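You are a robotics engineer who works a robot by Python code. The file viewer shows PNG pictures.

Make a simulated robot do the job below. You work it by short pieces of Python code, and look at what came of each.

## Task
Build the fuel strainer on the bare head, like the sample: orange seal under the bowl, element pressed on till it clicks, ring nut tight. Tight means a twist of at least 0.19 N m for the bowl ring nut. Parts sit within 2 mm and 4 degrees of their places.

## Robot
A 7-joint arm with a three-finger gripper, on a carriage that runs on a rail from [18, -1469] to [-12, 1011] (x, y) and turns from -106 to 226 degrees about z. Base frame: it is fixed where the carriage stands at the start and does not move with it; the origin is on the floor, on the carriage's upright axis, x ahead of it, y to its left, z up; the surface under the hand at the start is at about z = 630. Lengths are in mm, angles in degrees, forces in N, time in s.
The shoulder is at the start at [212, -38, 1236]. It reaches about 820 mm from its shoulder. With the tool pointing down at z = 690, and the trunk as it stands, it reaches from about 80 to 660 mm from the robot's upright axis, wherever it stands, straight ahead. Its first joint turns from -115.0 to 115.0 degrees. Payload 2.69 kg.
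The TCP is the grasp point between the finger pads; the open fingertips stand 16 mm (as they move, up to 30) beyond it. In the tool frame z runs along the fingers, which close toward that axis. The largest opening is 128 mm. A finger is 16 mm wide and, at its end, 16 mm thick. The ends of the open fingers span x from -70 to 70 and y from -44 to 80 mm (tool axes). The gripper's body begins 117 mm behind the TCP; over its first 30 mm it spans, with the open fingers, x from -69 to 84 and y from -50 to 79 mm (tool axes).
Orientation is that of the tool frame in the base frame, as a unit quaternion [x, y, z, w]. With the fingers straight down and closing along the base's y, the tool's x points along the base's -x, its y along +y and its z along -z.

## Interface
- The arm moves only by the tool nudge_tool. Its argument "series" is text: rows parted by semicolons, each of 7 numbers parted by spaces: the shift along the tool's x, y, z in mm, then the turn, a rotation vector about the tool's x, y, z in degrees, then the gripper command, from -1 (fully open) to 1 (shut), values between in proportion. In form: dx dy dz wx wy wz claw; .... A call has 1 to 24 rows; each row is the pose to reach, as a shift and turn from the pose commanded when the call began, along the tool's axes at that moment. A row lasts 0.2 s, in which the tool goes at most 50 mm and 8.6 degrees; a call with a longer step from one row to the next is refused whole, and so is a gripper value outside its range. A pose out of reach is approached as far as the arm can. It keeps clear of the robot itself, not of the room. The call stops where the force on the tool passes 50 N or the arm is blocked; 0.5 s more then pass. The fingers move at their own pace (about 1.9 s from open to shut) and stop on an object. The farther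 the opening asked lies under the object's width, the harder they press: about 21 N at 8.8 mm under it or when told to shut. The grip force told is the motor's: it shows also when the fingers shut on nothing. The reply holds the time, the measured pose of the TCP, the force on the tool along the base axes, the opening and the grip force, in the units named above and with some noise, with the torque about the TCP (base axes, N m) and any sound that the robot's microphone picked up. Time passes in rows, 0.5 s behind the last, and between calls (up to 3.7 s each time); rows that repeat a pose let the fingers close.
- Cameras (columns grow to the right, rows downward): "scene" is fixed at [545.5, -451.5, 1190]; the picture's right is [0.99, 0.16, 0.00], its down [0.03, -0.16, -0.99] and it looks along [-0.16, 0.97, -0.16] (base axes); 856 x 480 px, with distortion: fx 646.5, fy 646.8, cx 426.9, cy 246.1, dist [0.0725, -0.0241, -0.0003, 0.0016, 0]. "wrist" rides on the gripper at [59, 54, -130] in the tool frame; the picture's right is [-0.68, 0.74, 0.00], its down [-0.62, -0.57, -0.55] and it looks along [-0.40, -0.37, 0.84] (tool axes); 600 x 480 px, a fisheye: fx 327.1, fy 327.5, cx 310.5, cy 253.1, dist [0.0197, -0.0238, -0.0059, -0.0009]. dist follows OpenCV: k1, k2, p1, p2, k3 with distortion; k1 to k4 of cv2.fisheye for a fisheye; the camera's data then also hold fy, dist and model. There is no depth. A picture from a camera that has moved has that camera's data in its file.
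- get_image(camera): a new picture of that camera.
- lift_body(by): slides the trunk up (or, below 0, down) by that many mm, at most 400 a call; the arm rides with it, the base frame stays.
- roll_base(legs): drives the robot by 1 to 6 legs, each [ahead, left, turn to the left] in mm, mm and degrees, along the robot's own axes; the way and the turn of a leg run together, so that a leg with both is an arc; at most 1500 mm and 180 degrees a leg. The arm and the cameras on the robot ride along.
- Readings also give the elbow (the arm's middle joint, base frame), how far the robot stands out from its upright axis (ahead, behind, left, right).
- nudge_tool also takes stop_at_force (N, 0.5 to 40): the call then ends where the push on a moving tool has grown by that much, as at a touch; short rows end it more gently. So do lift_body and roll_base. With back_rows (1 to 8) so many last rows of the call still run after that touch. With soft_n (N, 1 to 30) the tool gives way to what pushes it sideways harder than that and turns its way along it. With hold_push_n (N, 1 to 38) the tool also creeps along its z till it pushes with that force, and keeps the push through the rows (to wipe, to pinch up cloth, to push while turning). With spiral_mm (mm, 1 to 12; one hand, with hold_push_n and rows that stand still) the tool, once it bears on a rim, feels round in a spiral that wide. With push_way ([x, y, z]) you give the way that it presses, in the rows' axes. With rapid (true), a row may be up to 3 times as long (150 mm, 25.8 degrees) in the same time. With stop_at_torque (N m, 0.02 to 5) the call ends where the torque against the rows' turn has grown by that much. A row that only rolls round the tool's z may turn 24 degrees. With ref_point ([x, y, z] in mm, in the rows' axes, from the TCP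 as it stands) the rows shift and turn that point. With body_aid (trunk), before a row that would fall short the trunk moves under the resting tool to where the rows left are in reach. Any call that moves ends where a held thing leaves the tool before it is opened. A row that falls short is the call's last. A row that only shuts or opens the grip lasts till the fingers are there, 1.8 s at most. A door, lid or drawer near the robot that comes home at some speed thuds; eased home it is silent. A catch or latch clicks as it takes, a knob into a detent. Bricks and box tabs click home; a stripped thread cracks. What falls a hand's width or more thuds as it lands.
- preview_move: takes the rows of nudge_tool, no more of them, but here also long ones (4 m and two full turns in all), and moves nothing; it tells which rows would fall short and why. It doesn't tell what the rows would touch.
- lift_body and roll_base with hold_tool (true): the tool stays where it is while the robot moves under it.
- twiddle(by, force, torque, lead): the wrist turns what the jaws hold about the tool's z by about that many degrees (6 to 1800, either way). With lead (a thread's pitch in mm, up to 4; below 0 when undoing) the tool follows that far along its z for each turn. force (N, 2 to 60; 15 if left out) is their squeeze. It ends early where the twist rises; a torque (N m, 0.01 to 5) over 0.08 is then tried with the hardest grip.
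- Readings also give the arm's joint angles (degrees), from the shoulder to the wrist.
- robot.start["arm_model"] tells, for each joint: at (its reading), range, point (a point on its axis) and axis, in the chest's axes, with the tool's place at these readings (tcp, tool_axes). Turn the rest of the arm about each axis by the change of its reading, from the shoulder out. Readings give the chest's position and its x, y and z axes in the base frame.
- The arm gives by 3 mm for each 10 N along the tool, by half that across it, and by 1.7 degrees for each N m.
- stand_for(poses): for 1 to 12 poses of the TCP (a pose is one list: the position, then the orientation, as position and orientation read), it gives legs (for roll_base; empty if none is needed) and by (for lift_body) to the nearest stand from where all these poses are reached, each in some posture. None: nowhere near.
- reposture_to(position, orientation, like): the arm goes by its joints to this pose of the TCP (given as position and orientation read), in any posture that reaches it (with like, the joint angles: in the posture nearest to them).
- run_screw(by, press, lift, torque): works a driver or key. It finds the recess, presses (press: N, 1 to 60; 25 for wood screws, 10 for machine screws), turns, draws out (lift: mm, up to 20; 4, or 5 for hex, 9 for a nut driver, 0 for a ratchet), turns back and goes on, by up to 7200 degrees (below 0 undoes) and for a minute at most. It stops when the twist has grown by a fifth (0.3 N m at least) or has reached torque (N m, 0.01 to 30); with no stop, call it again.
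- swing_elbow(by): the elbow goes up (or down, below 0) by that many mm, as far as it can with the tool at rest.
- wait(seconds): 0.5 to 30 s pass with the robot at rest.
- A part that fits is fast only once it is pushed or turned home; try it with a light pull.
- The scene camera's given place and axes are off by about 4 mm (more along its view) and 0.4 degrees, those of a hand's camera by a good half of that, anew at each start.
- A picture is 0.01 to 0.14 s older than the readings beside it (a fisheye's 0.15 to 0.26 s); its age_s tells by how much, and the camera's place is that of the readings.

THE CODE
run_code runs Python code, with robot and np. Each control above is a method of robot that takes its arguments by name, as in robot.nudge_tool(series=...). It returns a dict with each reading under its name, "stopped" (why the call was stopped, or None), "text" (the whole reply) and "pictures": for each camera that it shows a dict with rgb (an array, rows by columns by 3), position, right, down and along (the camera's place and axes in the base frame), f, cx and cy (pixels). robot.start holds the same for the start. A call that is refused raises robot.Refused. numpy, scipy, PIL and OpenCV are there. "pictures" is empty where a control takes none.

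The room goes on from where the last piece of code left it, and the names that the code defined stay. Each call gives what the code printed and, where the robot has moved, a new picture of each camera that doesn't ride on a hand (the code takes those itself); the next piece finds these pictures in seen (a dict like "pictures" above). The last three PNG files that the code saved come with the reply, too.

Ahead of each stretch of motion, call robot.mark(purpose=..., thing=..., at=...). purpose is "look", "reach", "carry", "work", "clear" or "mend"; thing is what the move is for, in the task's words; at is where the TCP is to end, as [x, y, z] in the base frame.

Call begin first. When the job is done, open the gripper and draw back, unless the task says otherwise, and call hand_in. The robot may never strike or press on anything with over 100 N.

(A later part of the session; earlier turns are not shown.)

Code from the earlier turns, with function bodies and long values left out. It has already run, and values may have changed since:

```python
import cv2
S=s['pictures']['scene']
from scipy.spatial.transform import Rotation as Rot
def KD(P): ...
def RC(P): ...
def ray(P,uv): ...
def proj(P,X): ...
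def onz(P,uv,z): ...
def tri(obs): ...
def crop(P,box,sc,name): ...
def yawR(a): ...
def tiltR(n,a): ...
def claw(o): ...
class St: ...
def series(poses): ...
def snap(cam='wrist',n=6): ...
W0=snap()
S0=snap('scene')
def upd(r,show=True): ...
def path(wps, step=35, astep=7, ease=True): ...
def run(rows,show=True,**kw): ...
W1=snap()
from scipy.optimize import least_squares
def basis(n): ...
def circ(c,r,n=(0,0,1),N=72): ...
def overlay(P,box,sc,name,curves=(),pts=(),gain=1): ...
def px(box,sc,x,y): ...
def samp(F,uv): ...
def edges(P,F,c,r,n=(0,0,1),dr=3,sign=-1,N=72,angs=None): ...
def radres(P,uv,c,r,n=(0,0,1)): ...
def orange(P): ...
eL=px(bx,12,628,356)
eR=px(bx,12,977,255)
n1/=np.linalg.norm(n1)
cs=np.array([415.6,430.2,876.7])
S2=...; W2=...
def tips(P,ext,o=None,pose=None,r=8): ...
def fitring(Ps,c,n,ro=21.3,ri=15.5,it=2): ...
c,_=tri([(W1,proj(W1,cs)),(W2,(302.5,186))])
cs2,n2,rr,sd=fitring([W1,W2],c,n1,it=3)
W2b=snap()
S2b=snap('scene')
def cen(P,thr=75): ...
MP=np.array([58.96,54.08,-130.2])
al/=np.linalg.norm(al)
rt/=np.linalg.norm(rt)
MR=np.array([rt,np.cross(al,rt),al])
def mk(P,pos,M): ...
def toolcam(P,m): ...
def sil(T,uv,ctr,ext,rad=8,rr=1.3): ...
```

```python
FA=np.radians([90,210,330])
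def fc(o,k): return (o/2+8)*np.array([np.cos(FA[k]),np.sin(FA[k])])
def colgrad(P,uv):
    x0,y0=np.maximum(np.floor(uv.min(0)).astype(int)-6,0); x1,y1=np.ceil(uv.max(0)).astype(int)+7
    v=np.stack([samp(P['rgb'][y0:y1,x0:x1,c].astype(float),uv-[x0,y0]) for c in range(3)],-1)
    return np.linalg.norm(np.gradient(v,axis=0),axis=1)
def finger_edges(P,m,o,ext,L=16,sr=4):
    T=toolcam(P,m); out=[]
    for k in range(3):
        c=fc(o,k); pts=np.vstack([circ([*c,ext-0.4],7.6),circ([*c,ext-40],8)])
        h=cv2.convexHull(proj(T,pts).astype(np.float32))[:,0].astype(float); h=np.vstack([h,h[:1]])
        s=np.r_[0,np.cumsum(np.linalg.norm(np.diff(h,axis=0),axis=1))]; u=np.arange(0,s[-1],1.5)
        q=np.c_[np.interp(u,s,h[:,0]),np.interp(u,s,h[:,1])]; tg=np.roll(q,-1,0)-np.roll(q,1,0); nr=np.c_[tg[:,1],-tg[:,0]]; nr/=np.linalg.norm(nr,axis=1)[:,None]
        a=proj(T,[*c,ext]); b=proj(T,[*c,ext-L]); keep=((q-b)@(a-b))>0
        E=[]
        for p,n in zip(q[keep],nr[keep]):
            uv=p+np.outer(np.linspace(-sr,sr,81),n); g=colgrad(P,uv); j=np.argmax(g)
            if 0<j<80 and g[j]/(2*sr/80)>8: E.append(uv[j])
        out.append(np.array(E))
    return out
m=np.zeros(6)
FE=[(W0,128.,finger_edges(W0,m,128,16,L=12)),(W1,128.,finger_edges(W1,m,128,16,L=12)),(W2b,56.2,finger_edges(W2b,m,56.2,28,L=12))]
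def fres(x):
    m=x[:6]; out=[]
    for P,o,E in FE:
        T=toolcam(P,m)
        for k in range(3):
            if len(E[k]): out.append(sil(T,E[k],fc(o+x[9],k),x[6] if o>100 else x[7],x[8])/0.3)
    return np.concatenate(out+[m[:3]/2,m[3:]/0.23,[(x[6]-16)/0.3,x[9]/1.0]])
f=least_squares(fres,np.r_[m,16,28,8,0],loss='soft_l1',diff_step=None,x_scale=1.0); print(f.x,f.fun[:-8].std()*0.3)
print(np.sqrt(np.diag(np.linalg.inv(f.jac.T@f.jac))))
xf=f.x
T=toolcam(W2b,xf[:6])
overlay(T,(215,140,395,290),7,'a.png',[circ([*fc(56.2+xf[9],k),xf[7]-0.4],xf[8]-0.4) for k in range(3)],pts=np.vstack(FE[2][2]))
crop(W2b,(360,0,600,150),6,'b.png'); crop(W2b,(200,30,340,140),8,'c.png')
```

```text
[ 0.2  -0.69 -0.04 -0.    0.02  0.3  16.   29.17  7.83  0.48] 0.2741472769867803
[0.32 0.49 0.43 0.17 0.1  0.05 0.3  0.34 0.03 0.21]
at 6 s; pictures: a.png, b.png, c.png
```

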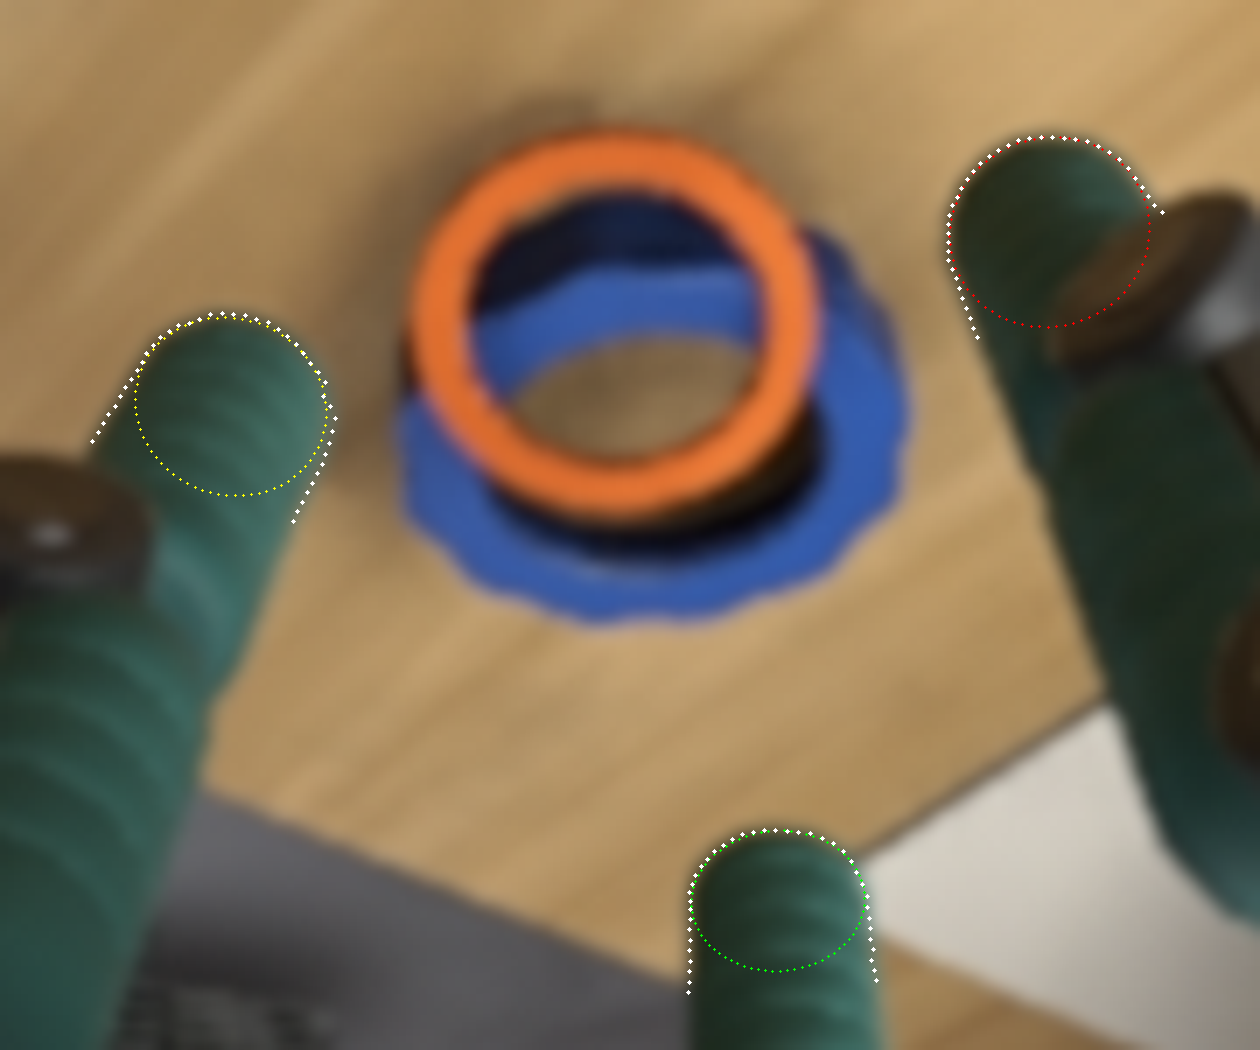

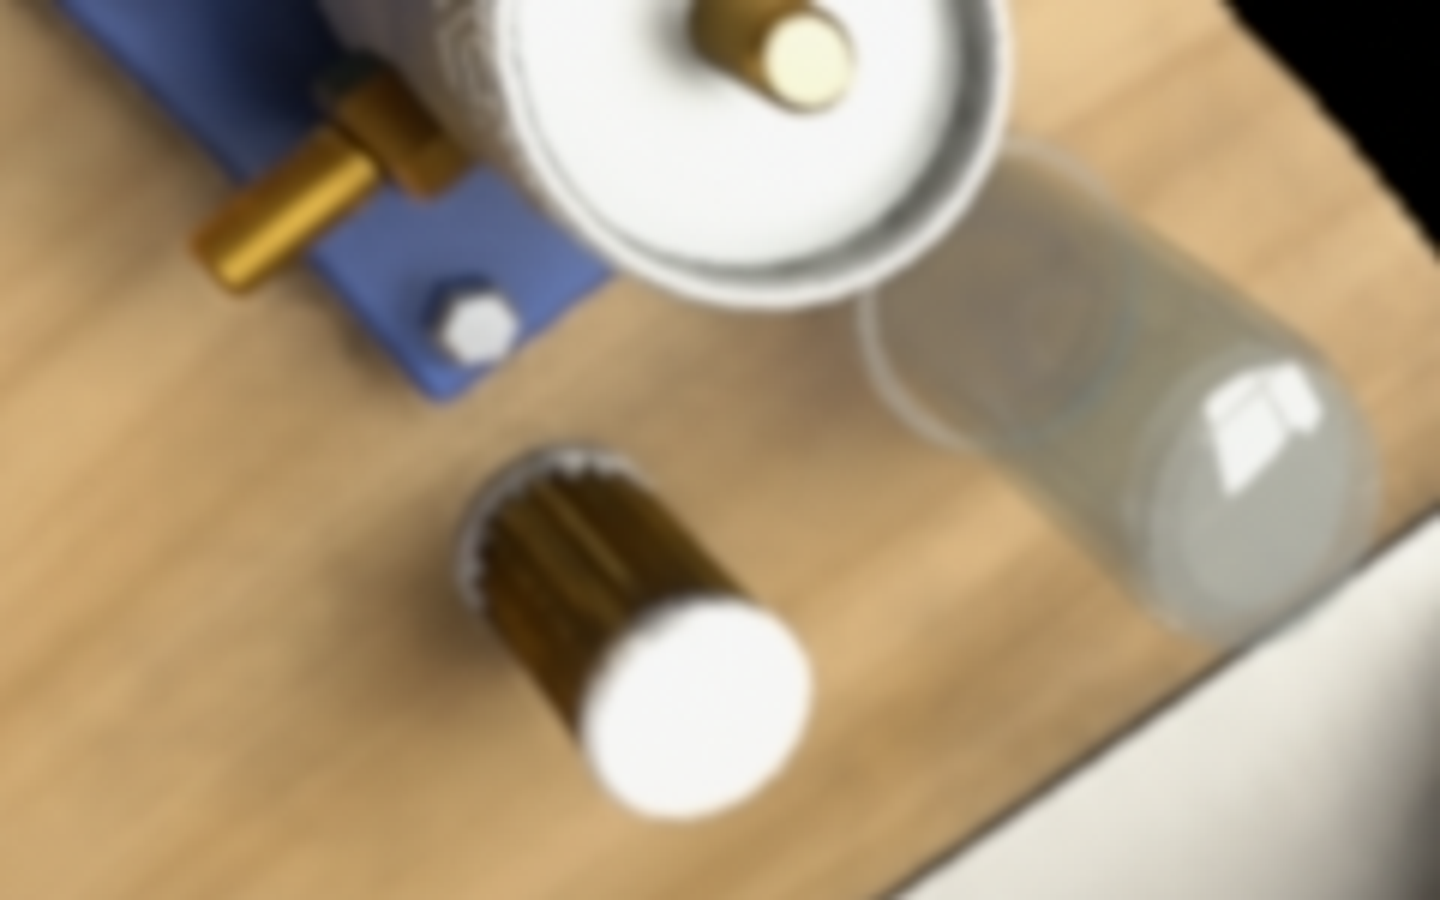

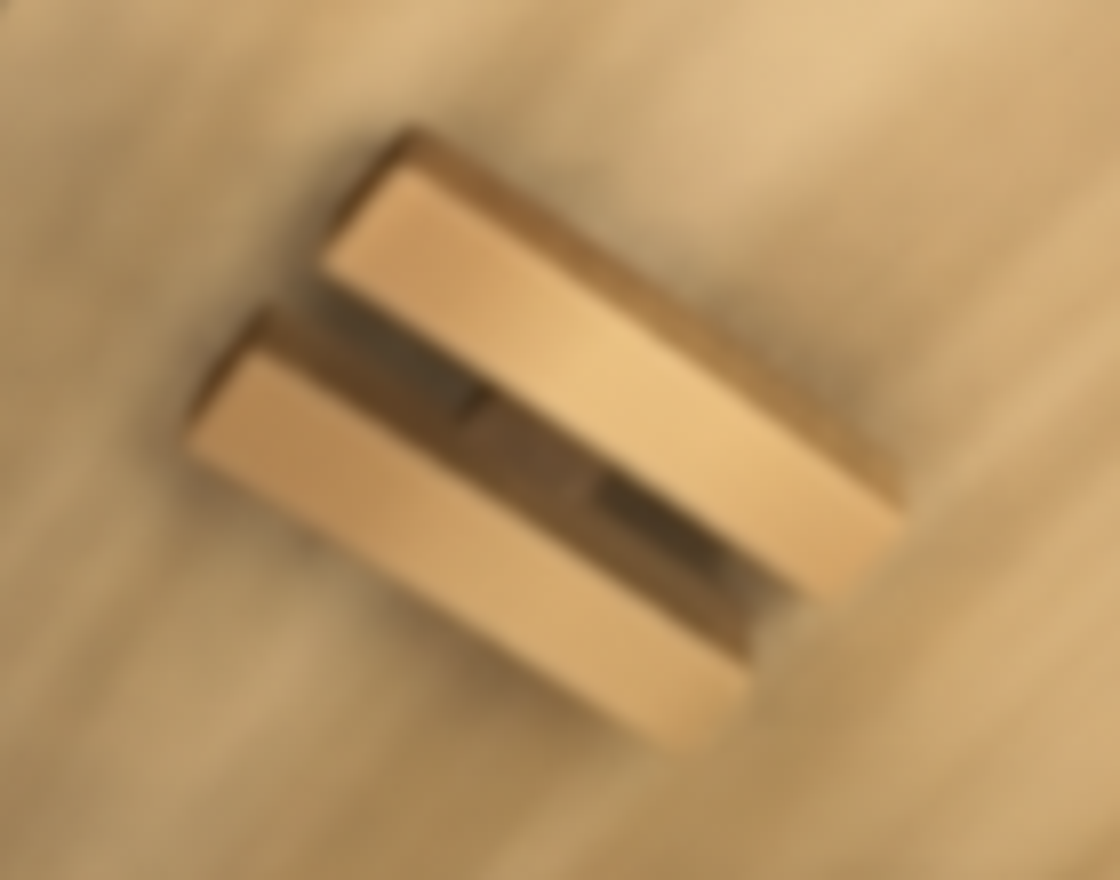

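```python
def toolpose(P,usecmd=True):
    Rc=Rot.from_matrix(RC(P).T@MR); p1=P['position']-P['meas'][1].apply(MP)
    ps=[p1,P['meas'][0]]; Rs_=[Rc,P['meas'][1]]
    if usecmd: ps.append(P['cmd'][0]); Rs_.append(P['cmd'][1])
    return np.mean(ps,0),Rot.concatenate(Rs_).mean()
def wcam(P,pose,m):
    p,R=pose; T=toolcam(P,m); return mk(P,p+R.apply(T['position']),R.apply(RC(T)))
def scam(P,s): return mk(P,S['position']+s[:3],Rot.from_rotvec(s[3:6],degrees=True).apply(RC(S)))
A=lambda x,y:px((395,250),11,x,y); B=lambda x,y:px((340,0),6,x,y); C=lambda x,y:px((360,0),6,x,y); D=lambda x,y:px((370,335),12,x,y); E_=lambda x,y:px((200,30),8,x,y)
LM={'spigot':{'S':A(378,587),1:B(530,195),2:C(805,62)},
'boltFR':{'S':A(530,920),1:B(438,487),2:C(478,327)},
'boltFL':{'S':A(163,907),1:B(160,251)},
'boltBR':{'S':A(582,797),1:B(704,193)},
'plateFR':{'S':A(578,978),1:B(428,550),2:C(440,402)},
'elem':{'S':A(768,780),1:B(632,697),2:C(698,709)},
'r1':{'S':D(122,217),2:E_(187,438),1:np.array([274.2,112.3])},'r2':{'S':D(505,240),2:E_(685,768)},'r3':{'S':D(157,170),2:E_(322,263)},'r4':{'S':D(527,190),2:E_(828,610)},
'seal':{'S':(eL+eR)/2,1:proj(W1,cs),2:np.array([302.4,185.9])},
'nut':{'S':px((415,345),20,683,420),1:px((295,160),12,493,622),2:px((215,140),7,655,452)},
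'standFL':{'S':np.array([515,395.]),1:np.array([360.3,288.8])},
'standFR':{'S':np.array([675,405.]),0:np.array([527.5,74])}}
VW={0:(W0,toolpose(W0,False),0.7,0.1),1:(W1,toolpose(W1,False),10,0.4),2:(W2b,toolpose(W2b,False),0.6,0.08)}
ST=[(0,128,16,2,px((470,140),5,150,255)),(0,128,16,0,px((470,140),5,557,203)),(0,128,16,1,px((470,140),5,1100,260)),
(2,56.5,29.2,2,px((385,285),12,214,476)),(2,56.5,29.2,0,px((385,285),12,582,373)),(2,56.5,29.2,1,px((385,285),12,702,333))]
Lm=np.linalg.cholesky(np.linalg.inv(np.linalg.inv(f.jac.T@f.jac)[:6,:6]*2)).T
def BA():
    keys=list(VW); names=list(LM)
    def unpack(x):
        s=x[:6];m=x[6:12]; poses={}
        for i,k in enumerate(keys):
            d=x[12+6*i:18+6*i]; p,R=VW[k][1]; poses[k]=(p+d[:3],Rot.from_rotvec(d[3:],degrees=True)*R)
        cams={k:wcam(VW[k][0],poses[k],m) for k in keys}; cams['S']=scam(S,s)
        return s,m,poses,cams,dict(zip(names,x[12+6*len(keys):].reshape(-1,3)))
    def res(x):
        s,m,poses,cams,X=unpack(x); out=[s[:3]/[4,6,4],s[3:]/0.4,Lm@(m-xf[:6])]
        for i,k in enumerate(keys): d=x[12+6*i:18+6*i]; out+=[d[:3]/VW[k][2],d[3:]/VW[k][3]]
        for k in cams:
            nm=[n for n in names if k in LM[n]]
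            if nm: out.append((proj(cams[k],np.array([X[n] for n in nm]))-np.array([LM[n][k] for n in nm])).ravel()/0.4)
        for v,o,ext,k,uv in ST: out.append((proj(cams['S'],poses[v][0]+poses[v][1].apply([*fc(o,k),ext]))-uv)/0.4)
        return np.concatenate(out)
    x=np.r_[np.zeros(6),xf[:6],np.zeros(6*len(keys)),np.zeros(3*len(names))]
    cams=unpack(x)[3]; x[12+6*len(keys):]=np.concatenate([tri([(cams[k],uv) for k,uv in LM[n].items()])[0] for n in names])
    g=least_squares(res,x,loss='soft_l1'); s,m,poses,cams,X=unpack(g.x)
    print('scene',s,'mount',m)
    for i,k in enumerate(keys): print(k,g.x[12+6*i:18+6*i],poses[k][0],'cmd',VW[k][0]['cmd'][0])
    for n in names: print(n,X[n],{k:list(np.round(proj(cams[k],X[n])-uv,1).tolist()) for k,uv in LM[n].items()})
    print(g.fun[-2*len(ST):]*0.4)
    return s,m,poses,cams,X
sc_,mm,poses,cams,X=BA()
cs2,n2,rr,sd=fitring([cams[1],cams[2]],X['seal'],n1,it=3); print(cs2,n2*100,rr,sd,np.degrees(np.arccos(n2[2])))
print('seal in tool',poses[2][1].inv().apply(X['seal']-poses[2][0]),poses[2][1].inv().apply(cs2-poses[2][0]))
overlay(cams[2],(255,145,355,235),10,'a.png',[circ(cs2,rr[0],n2),circ(cs2,rr[1],n2)])
overlay(cams['S'],(415,345,475,390),20,'b.png',[circ(X['seal']+n2*1.3,rr[0],n2),circ(X['seal']-n2*1.3,rr[0],n2)])
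```

```text
scene [ 0.71  4.23 -1.47 -0.41  0.    0.14] mount [ 0.28 -0.07 -3.78  0.03  0.19  0.33]
0 [ 0.17  0.22  0.34 -0.02 -0.01  0.05] [ 584.7    44.18 1165.79] cmd [ 583.9   43.7 1164.6]
1 [  2.1  -12.12  -4.63  -0.03  -0.15   0.01] [ 377.46  440.41 1035.39] cmd [ 375.6  452.6 1040.2]
2 [-0.15 -0.16 -0.19  0.07  0.02 -0.1 ] [388.87 448.51 956.01] cmd [388.42 449.73 954.83]
spigot [378.88 581.43 911.97] {'S': [-0.3, 0.5], 1: [-0.2, -0.1], 2: [0.2, 0.1]}
boltFR [406.42 548.54 871.59] {'S': [-0.5, 0.5], 1: [-0.1, -0.1], 2: [0.2, 0.2]}
boltFL [352.54 548.03 871.8 ] {'S': [0.0, -0.0], 1: [-0.0, -0.0]}
boltBR [406.02 615.08 871.53] {'S': [-0.0, 0.0], 1: [0.0, 0.0]}
plateFR [413.83 540.63 866.42] {'S': [-1.0, 0.0], 1: [0.2, 0.4], 2: [0.0, -0.1]}
elem [441.92 542.54 896.22] {'S': [-0.5, 0.5], 1: [-0.2, 0.1], 2: [0.3, 0.1]}
r1 [327.92 448.04 869.54] {'S': [0.6, 0.2], 2: [0.0, 0.2], 1: [-0.2, -1.6]}
r2 [375.81 447.42 869.84] {'S': [0.4, -0.1], 2: [-0.1, -0.1]}
r3 [327.41 465.59 869.91] {'S': [0.0, -0.0], 2: [-0.0, -0.0]}
r4 [374.76 465.63 869.89] {'S': [0.1, -0.0], 2: [-0.0, -0.0]}
seal [416.93 417.23 874.74] {'S': [0.2, -0.2], 1: [0.3, 0.1], 2: [-0.4, -0.2]}
nut [435.66 403.6  872.42] {'S': [-0.1, -0.0], 1: [0.4, 0.1], 2: [-0.2, -0.1]}
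standFL [529.09 338.69 862.97] {'S': [0.1, -0.1], 1: [-0.1, -0.1]}
standFR [721.11 346.97 861.25] {'S': [0.1, -0.0], 0: [-0.1, -0.1]}
[-0.23 -0.23 -0.02  0.    0.1   0.4   0.11 -0.31  0.03 -0.22  0.19 -0.42]
[416.24 417.93 876.53] [-33.17  25.23  90.9 ] [21.3  15.36] 0.32750977798237046 24.62883536906256
seal in tool [ -0.54 -10.7   90.86] [ -0.46 -10.46  88.84]
at 6 s; pictures: a.png, b.png
```

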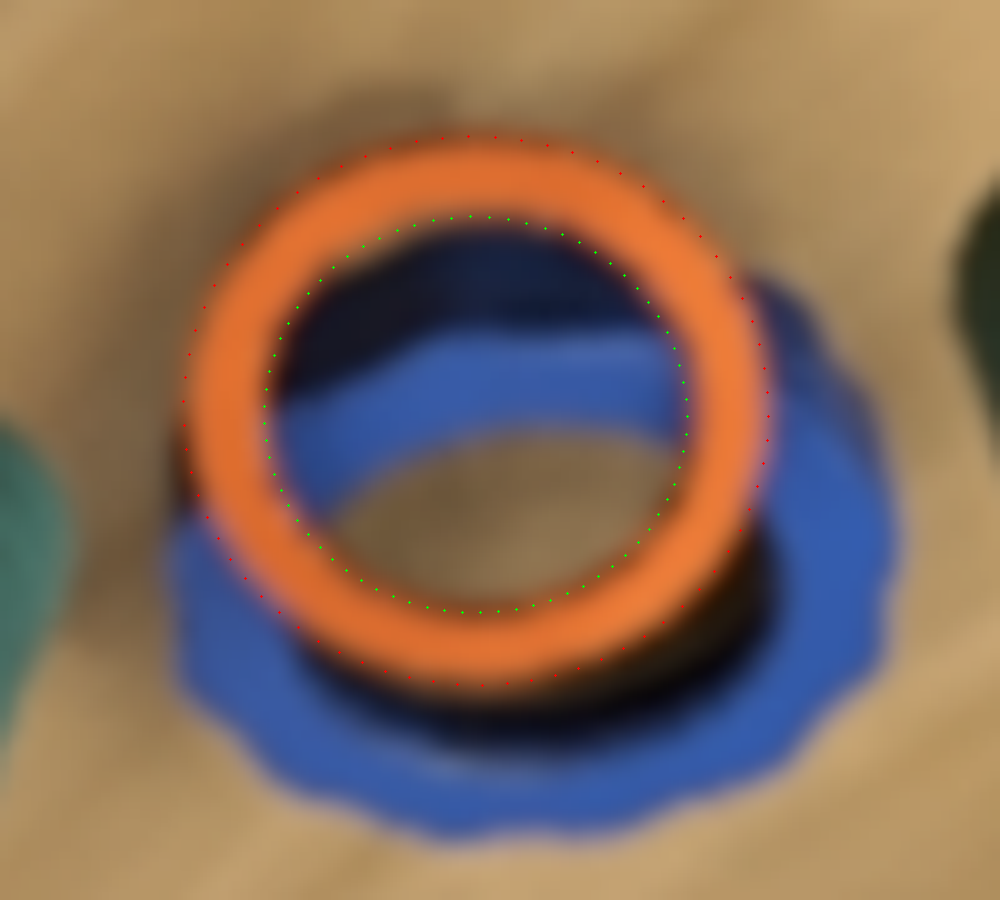

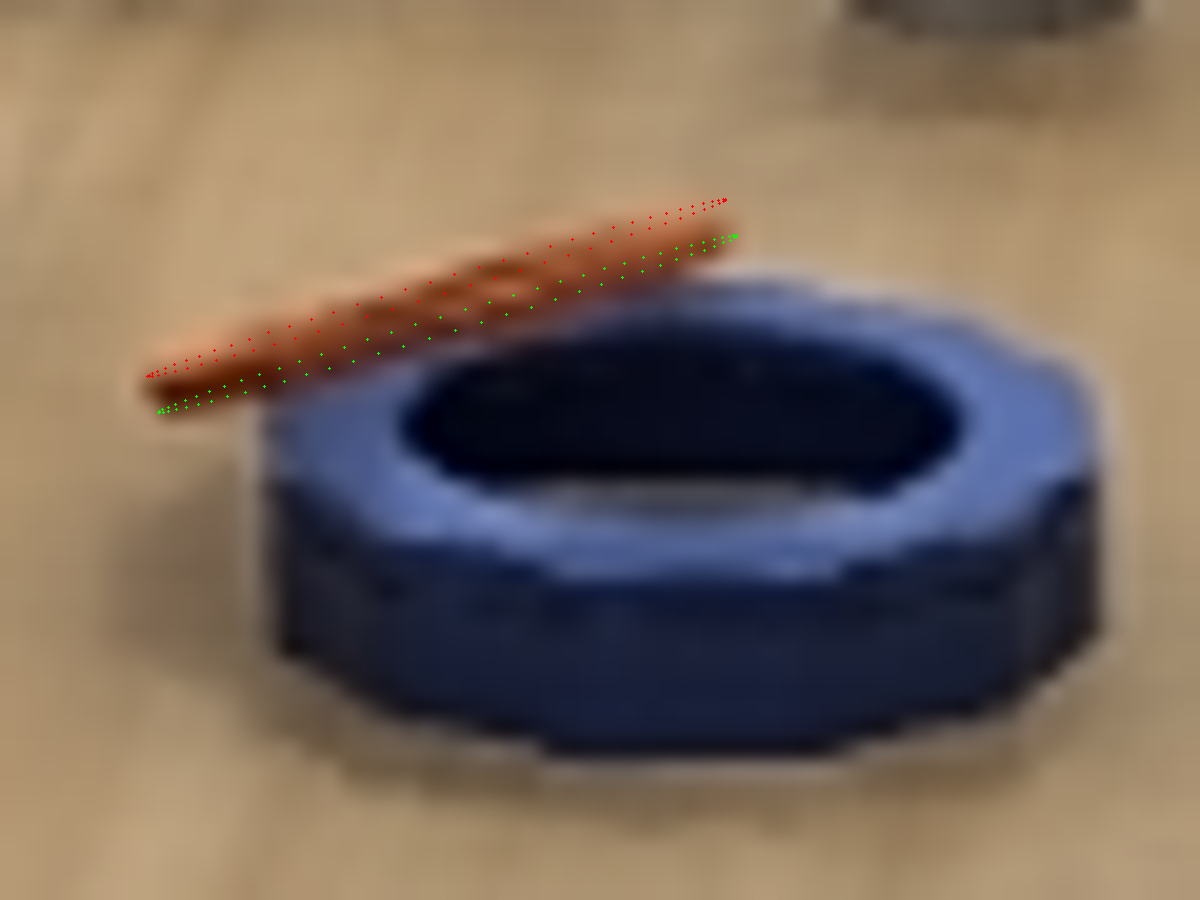

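```python
m=xf[:6].copy()
T=toolcam(W2b,m); st_=onz(T,(302.4,185.9),90.9); print(st_)
p2,R2=poses[2]; cs=p2+R2.apply(st_); print(cs)
n1=np.array([-0.315,0.22,0.923]);n1/=np.linalg.norm(n1); Rs=tiltR(n1,-5)
robot.mark(purpose='reach',thing='orange seal',at=list(cs+n1*26.5))
r=run(path([(cs+n1*47,Rs,53)],step=14,astep=5))
W3=snap(); S3=snap('scene')
overlay(toolcam(W3,m),(215,140,395,290),7,'a.png',[circ([0,0,47],21.3),circ([0,0,47],15.4)])
crop(S3,(395,315,475,390),14,'b.png')
```

```text
[ -0.65 -10.02  90.9 ]
[417.13 417.88 874.61]
time: 7.1
position: [401.7, 426.7, 918.1]
orientation: [0.044, 0.98, -0.103, 0.165]
ft_force: [0.1, -0.1, -0.4]
ft_torque: [-0.02, -0.01, 0.04]
opening: 52.4
gripper_force: 0.1
joint angles: [27.1, -94.1, 51.5, 123.4, -73.9, 27.8, 131.0]
elbow: [291.3, 434.5, 1405.1]
joints allow a turn about the tool's z of: [90.0, -350.0]
trunk travel left (down, up): [-872.0, 118.0]
robot x, y, heading: [-2.4, 274.7, 0.1]
stands out: [452.0, 218.0, 943.0, 1959.0]
chest position: [-2.1, 278.7, 1254.7]
chest axes: [[1.0, 0.0031, 0.0], [-0.0031, 1.0, 0.0], [0.0, 0.0, 1.0]]
cmd [402.32 428.22 918.  ] meas-cmd [-0.62 -1.52  0.1 ] rot err [ 0.26  0.02 -0.1 ]
at 7 s; pictures: scene, a.png, b.png
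```

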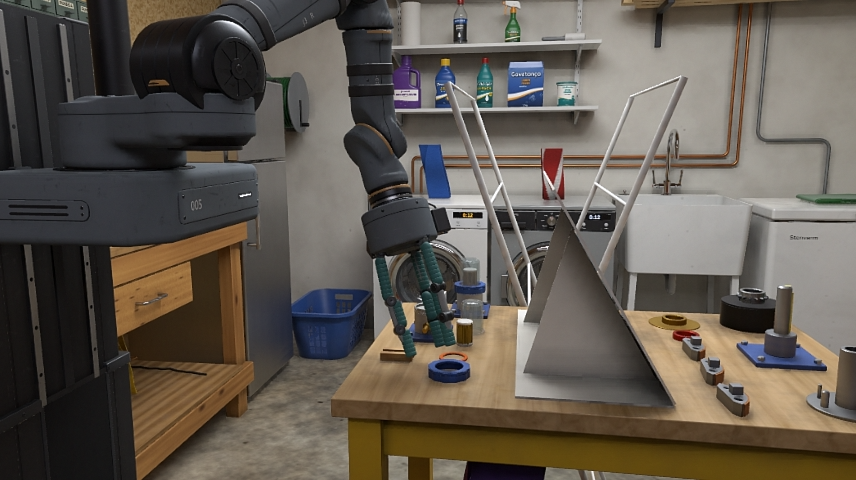

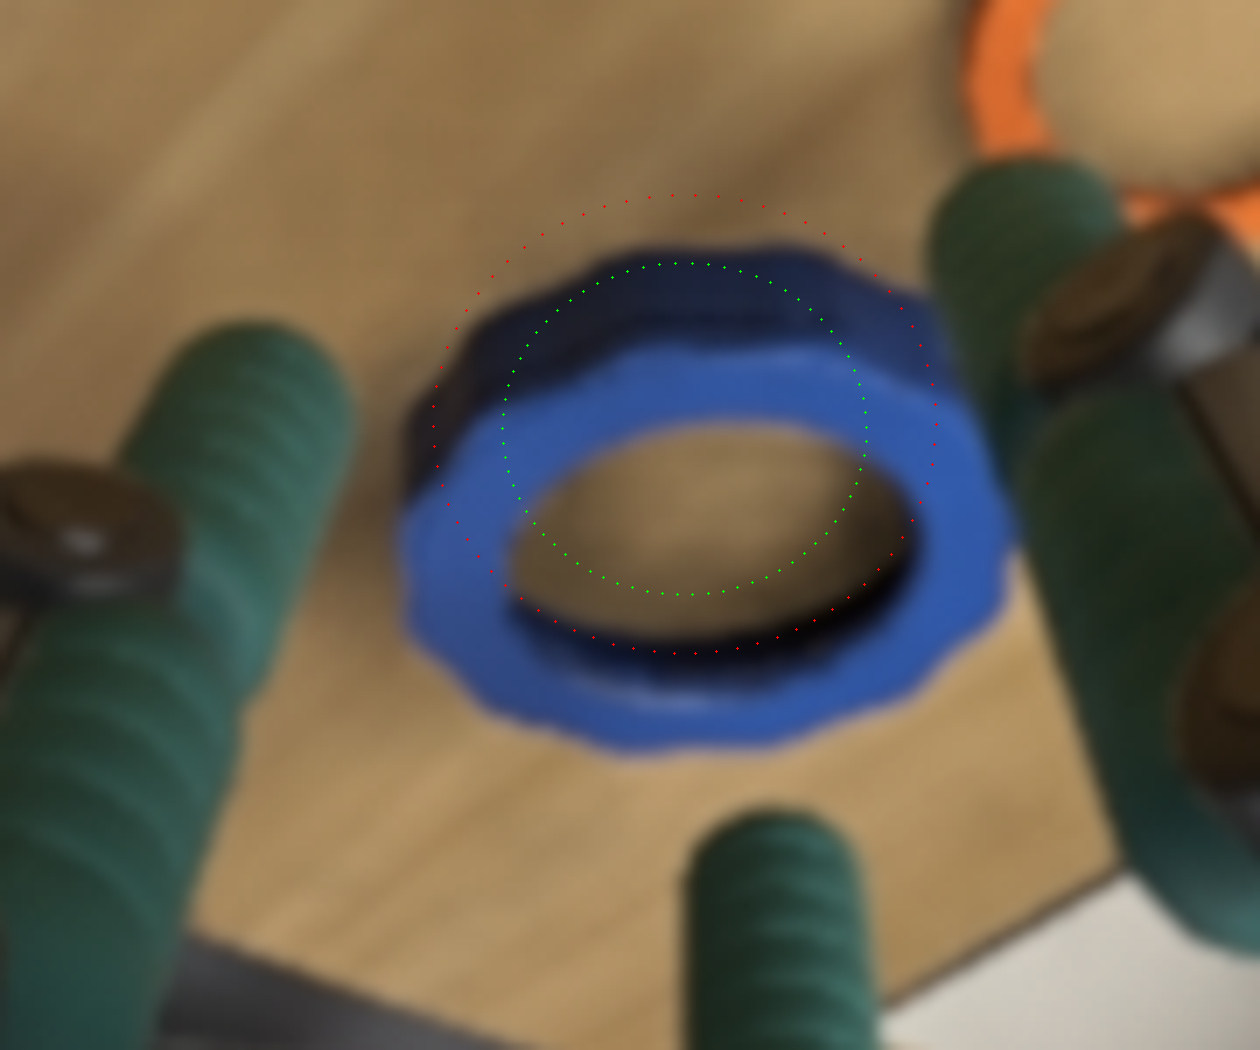

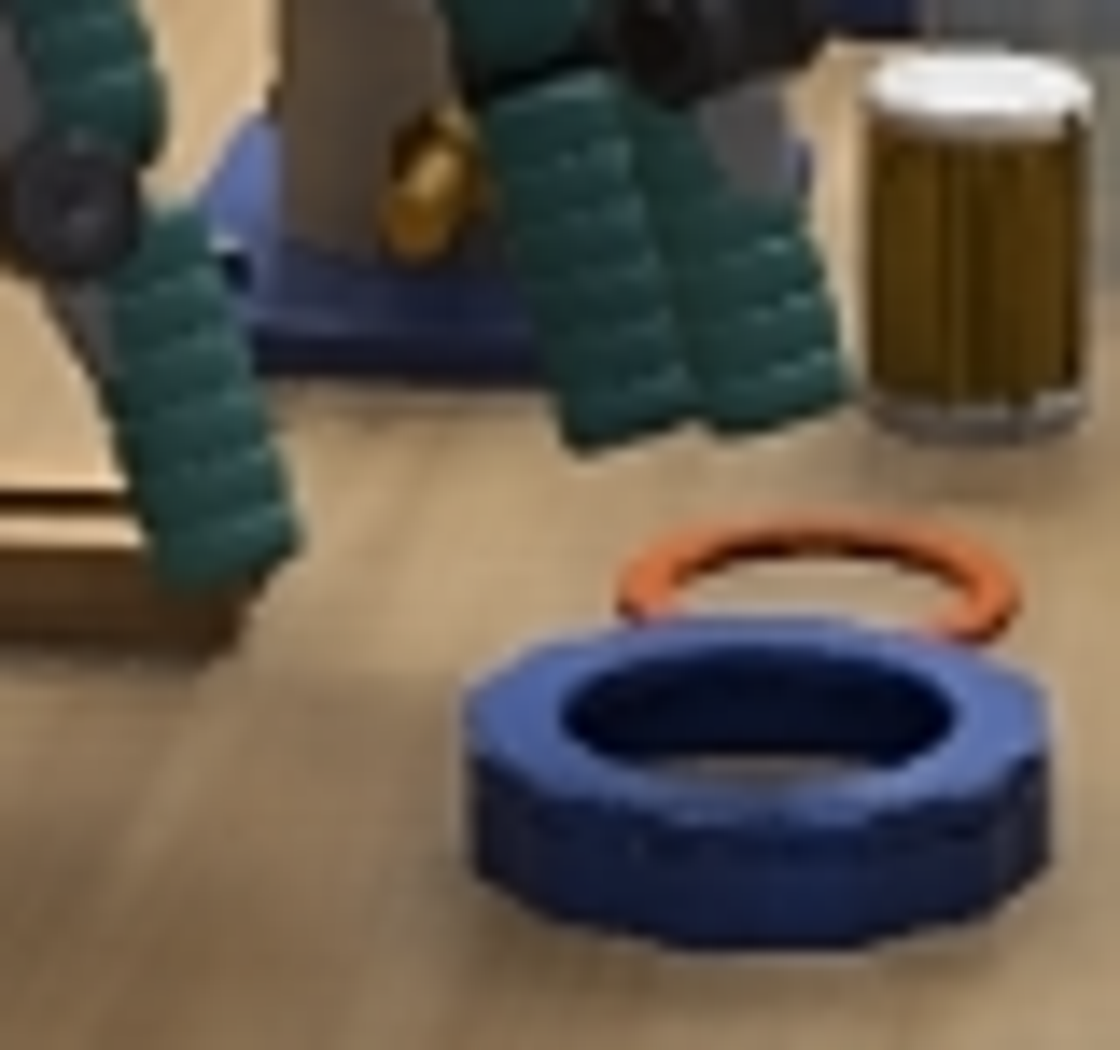

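```python
W3=snap(); S3=snap('scene')
crop(W3,(0,0,600,480),2,'w.png'); crop(W3,(335,95,445,200),10,'a.png'); crop(W3,(380,0,600,130),6,'b.png')
C3=wcam(W3,toolpose(W3,False),m); CS=scam(S3,sc_)
print(onz(CS,px((395,315),14,818,592),860.5))
for n in X: print(n,proj(C3,X[n]))
```

```text
[433.26 473.22 860.5 ]
spigot [569.29  -7.89]
boltFR [490.62  40.64]
boltFL [423.93 -48.17]
boltBR [572.02 -11.11]
plateFR [480.43  55.67]
elem [533.54 121.53]
r1 [213.17  71.03]
r2 [294.28 125.39]
r3 [235.63  40.8 ]
r4 [318.35  99.7 ]
seal [313.7  201.18]
nut [319.84 222.57]
standFL [341.09 289.26]
standFR [437.74 321.73]
at 7 s; pictures: w.png, a.png, b.png
```

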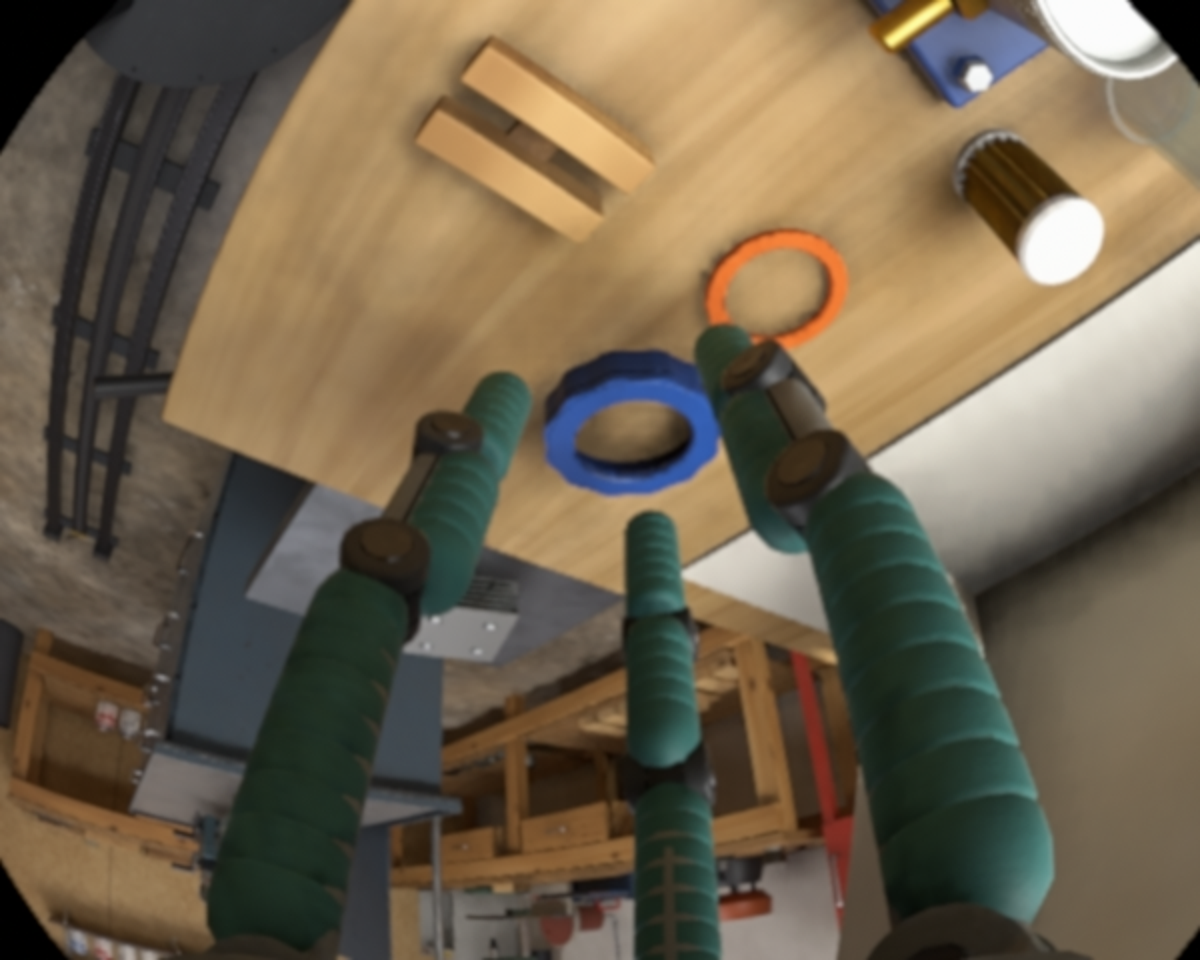

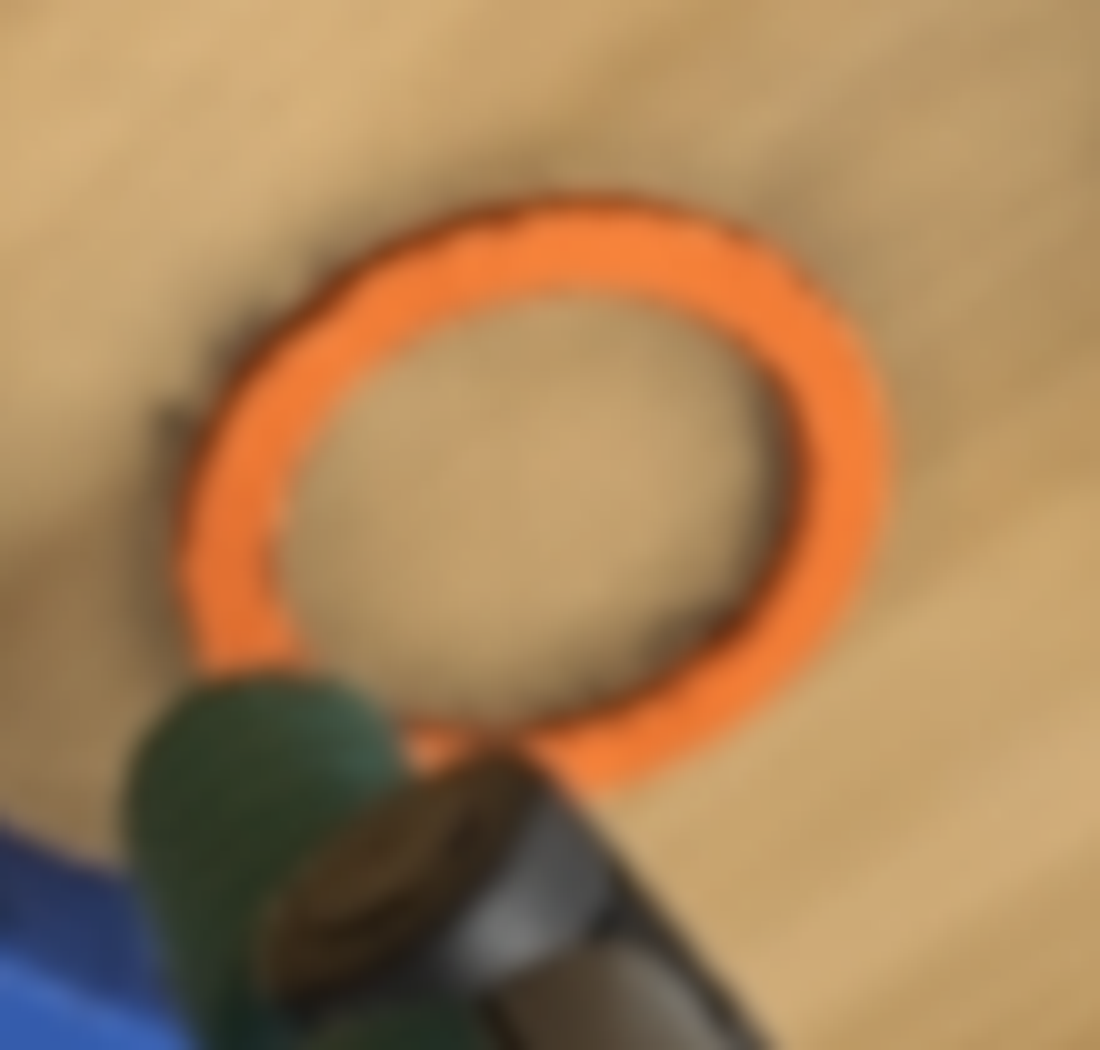

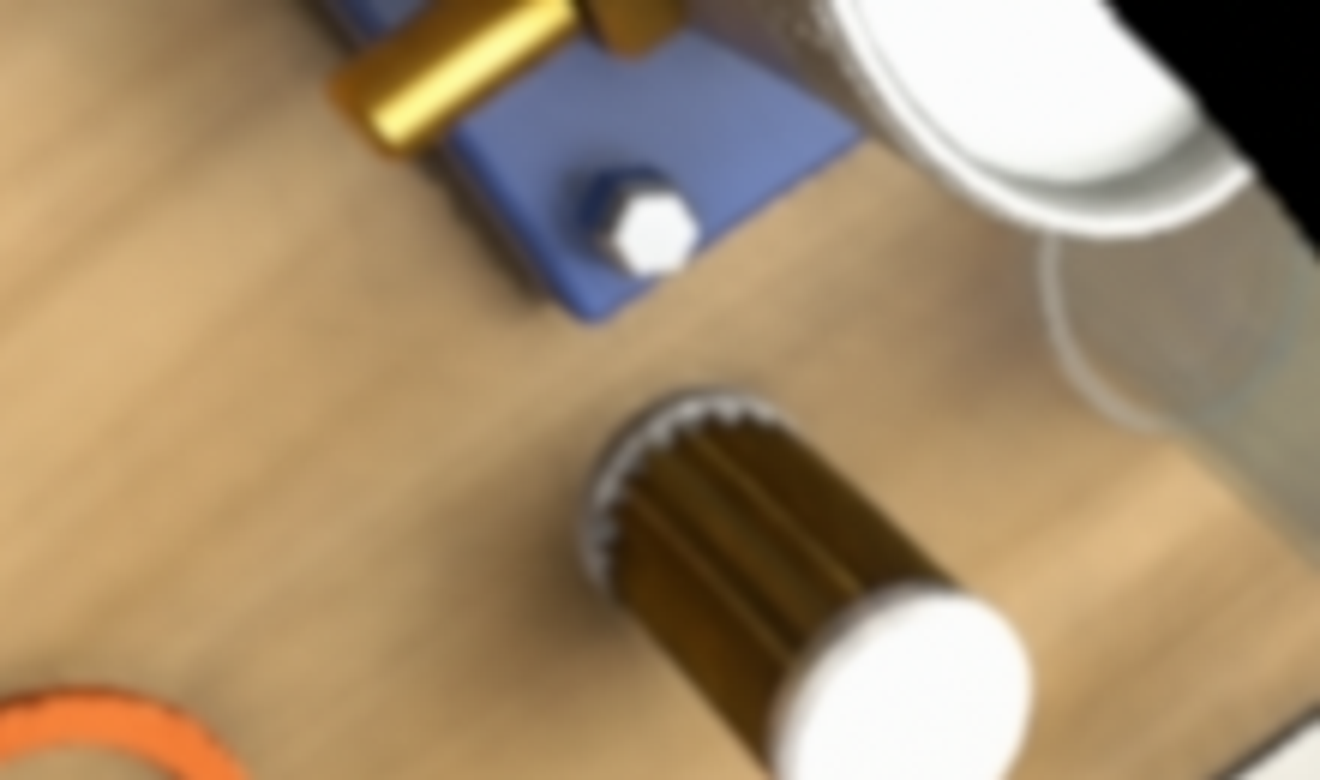

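```python
print(onz(C3,px((335,95),10,540,510),860.5))
RV=yawR(-10)
robot.mark(purpose='mend',thing='orange seal',at=[433,473,889])
r=run(path([((418,451,917),tiltR(n1+[0,0,1],-7.5),53),((433,473,911),RV,53)],step=20,astep=5))
W4=snap(); S4=snap('scene')
overlay(toolcam(W4,m),(215,140,395,290),7,'a.png',[circ([0,0,50],21.3),circ([0,0,50],15.4)])
crop(S4,(410,310,490,385),14,'b.png'); crop(W4,(0,0,600,480),2,'w.png')
```

```text
[429.87 468.47 860.5 ]
time: 8.8
position: [434.2, 469.3, 911.5]
orientation: [0.086, 0.996, 0.002, 0.0]
ft_force: [0.5, 0.3, -0.4]
ft_torque: [0.05, -0.01, 0.0]
opening: 52.4
gripper_force: 0.1
joint angles: [-15.4, -17.9, 47.0, 132.9, -53.7, -0.1, 97.1]
elbow: [405.3, 447.7, 1420.5]
joints allow a turn about the tool's z of: [290.0, -360.0]
trunk travel left (down, up): [-872.0, 118.0]
robot x, y, heading: [-2.4, 274.7, 0.1]
stands out: [509.0, 219.0, 943.0, 1959.0]
chest position: [-3.0, 278.3, 1254.1]
chest axes: [[1.0, 0.0031, -0.0001], [-0.0031, 1.0, 0.0004], [0.0001, -0.0004, 1.0]]
cmd [433. 473. 911.] meas-cmd [ 1.2 -3.7  0.5] rot err [ 0.23 -0.02  0.13]
at 9 s; pictures: scene, a.png, b.png, w.png
```

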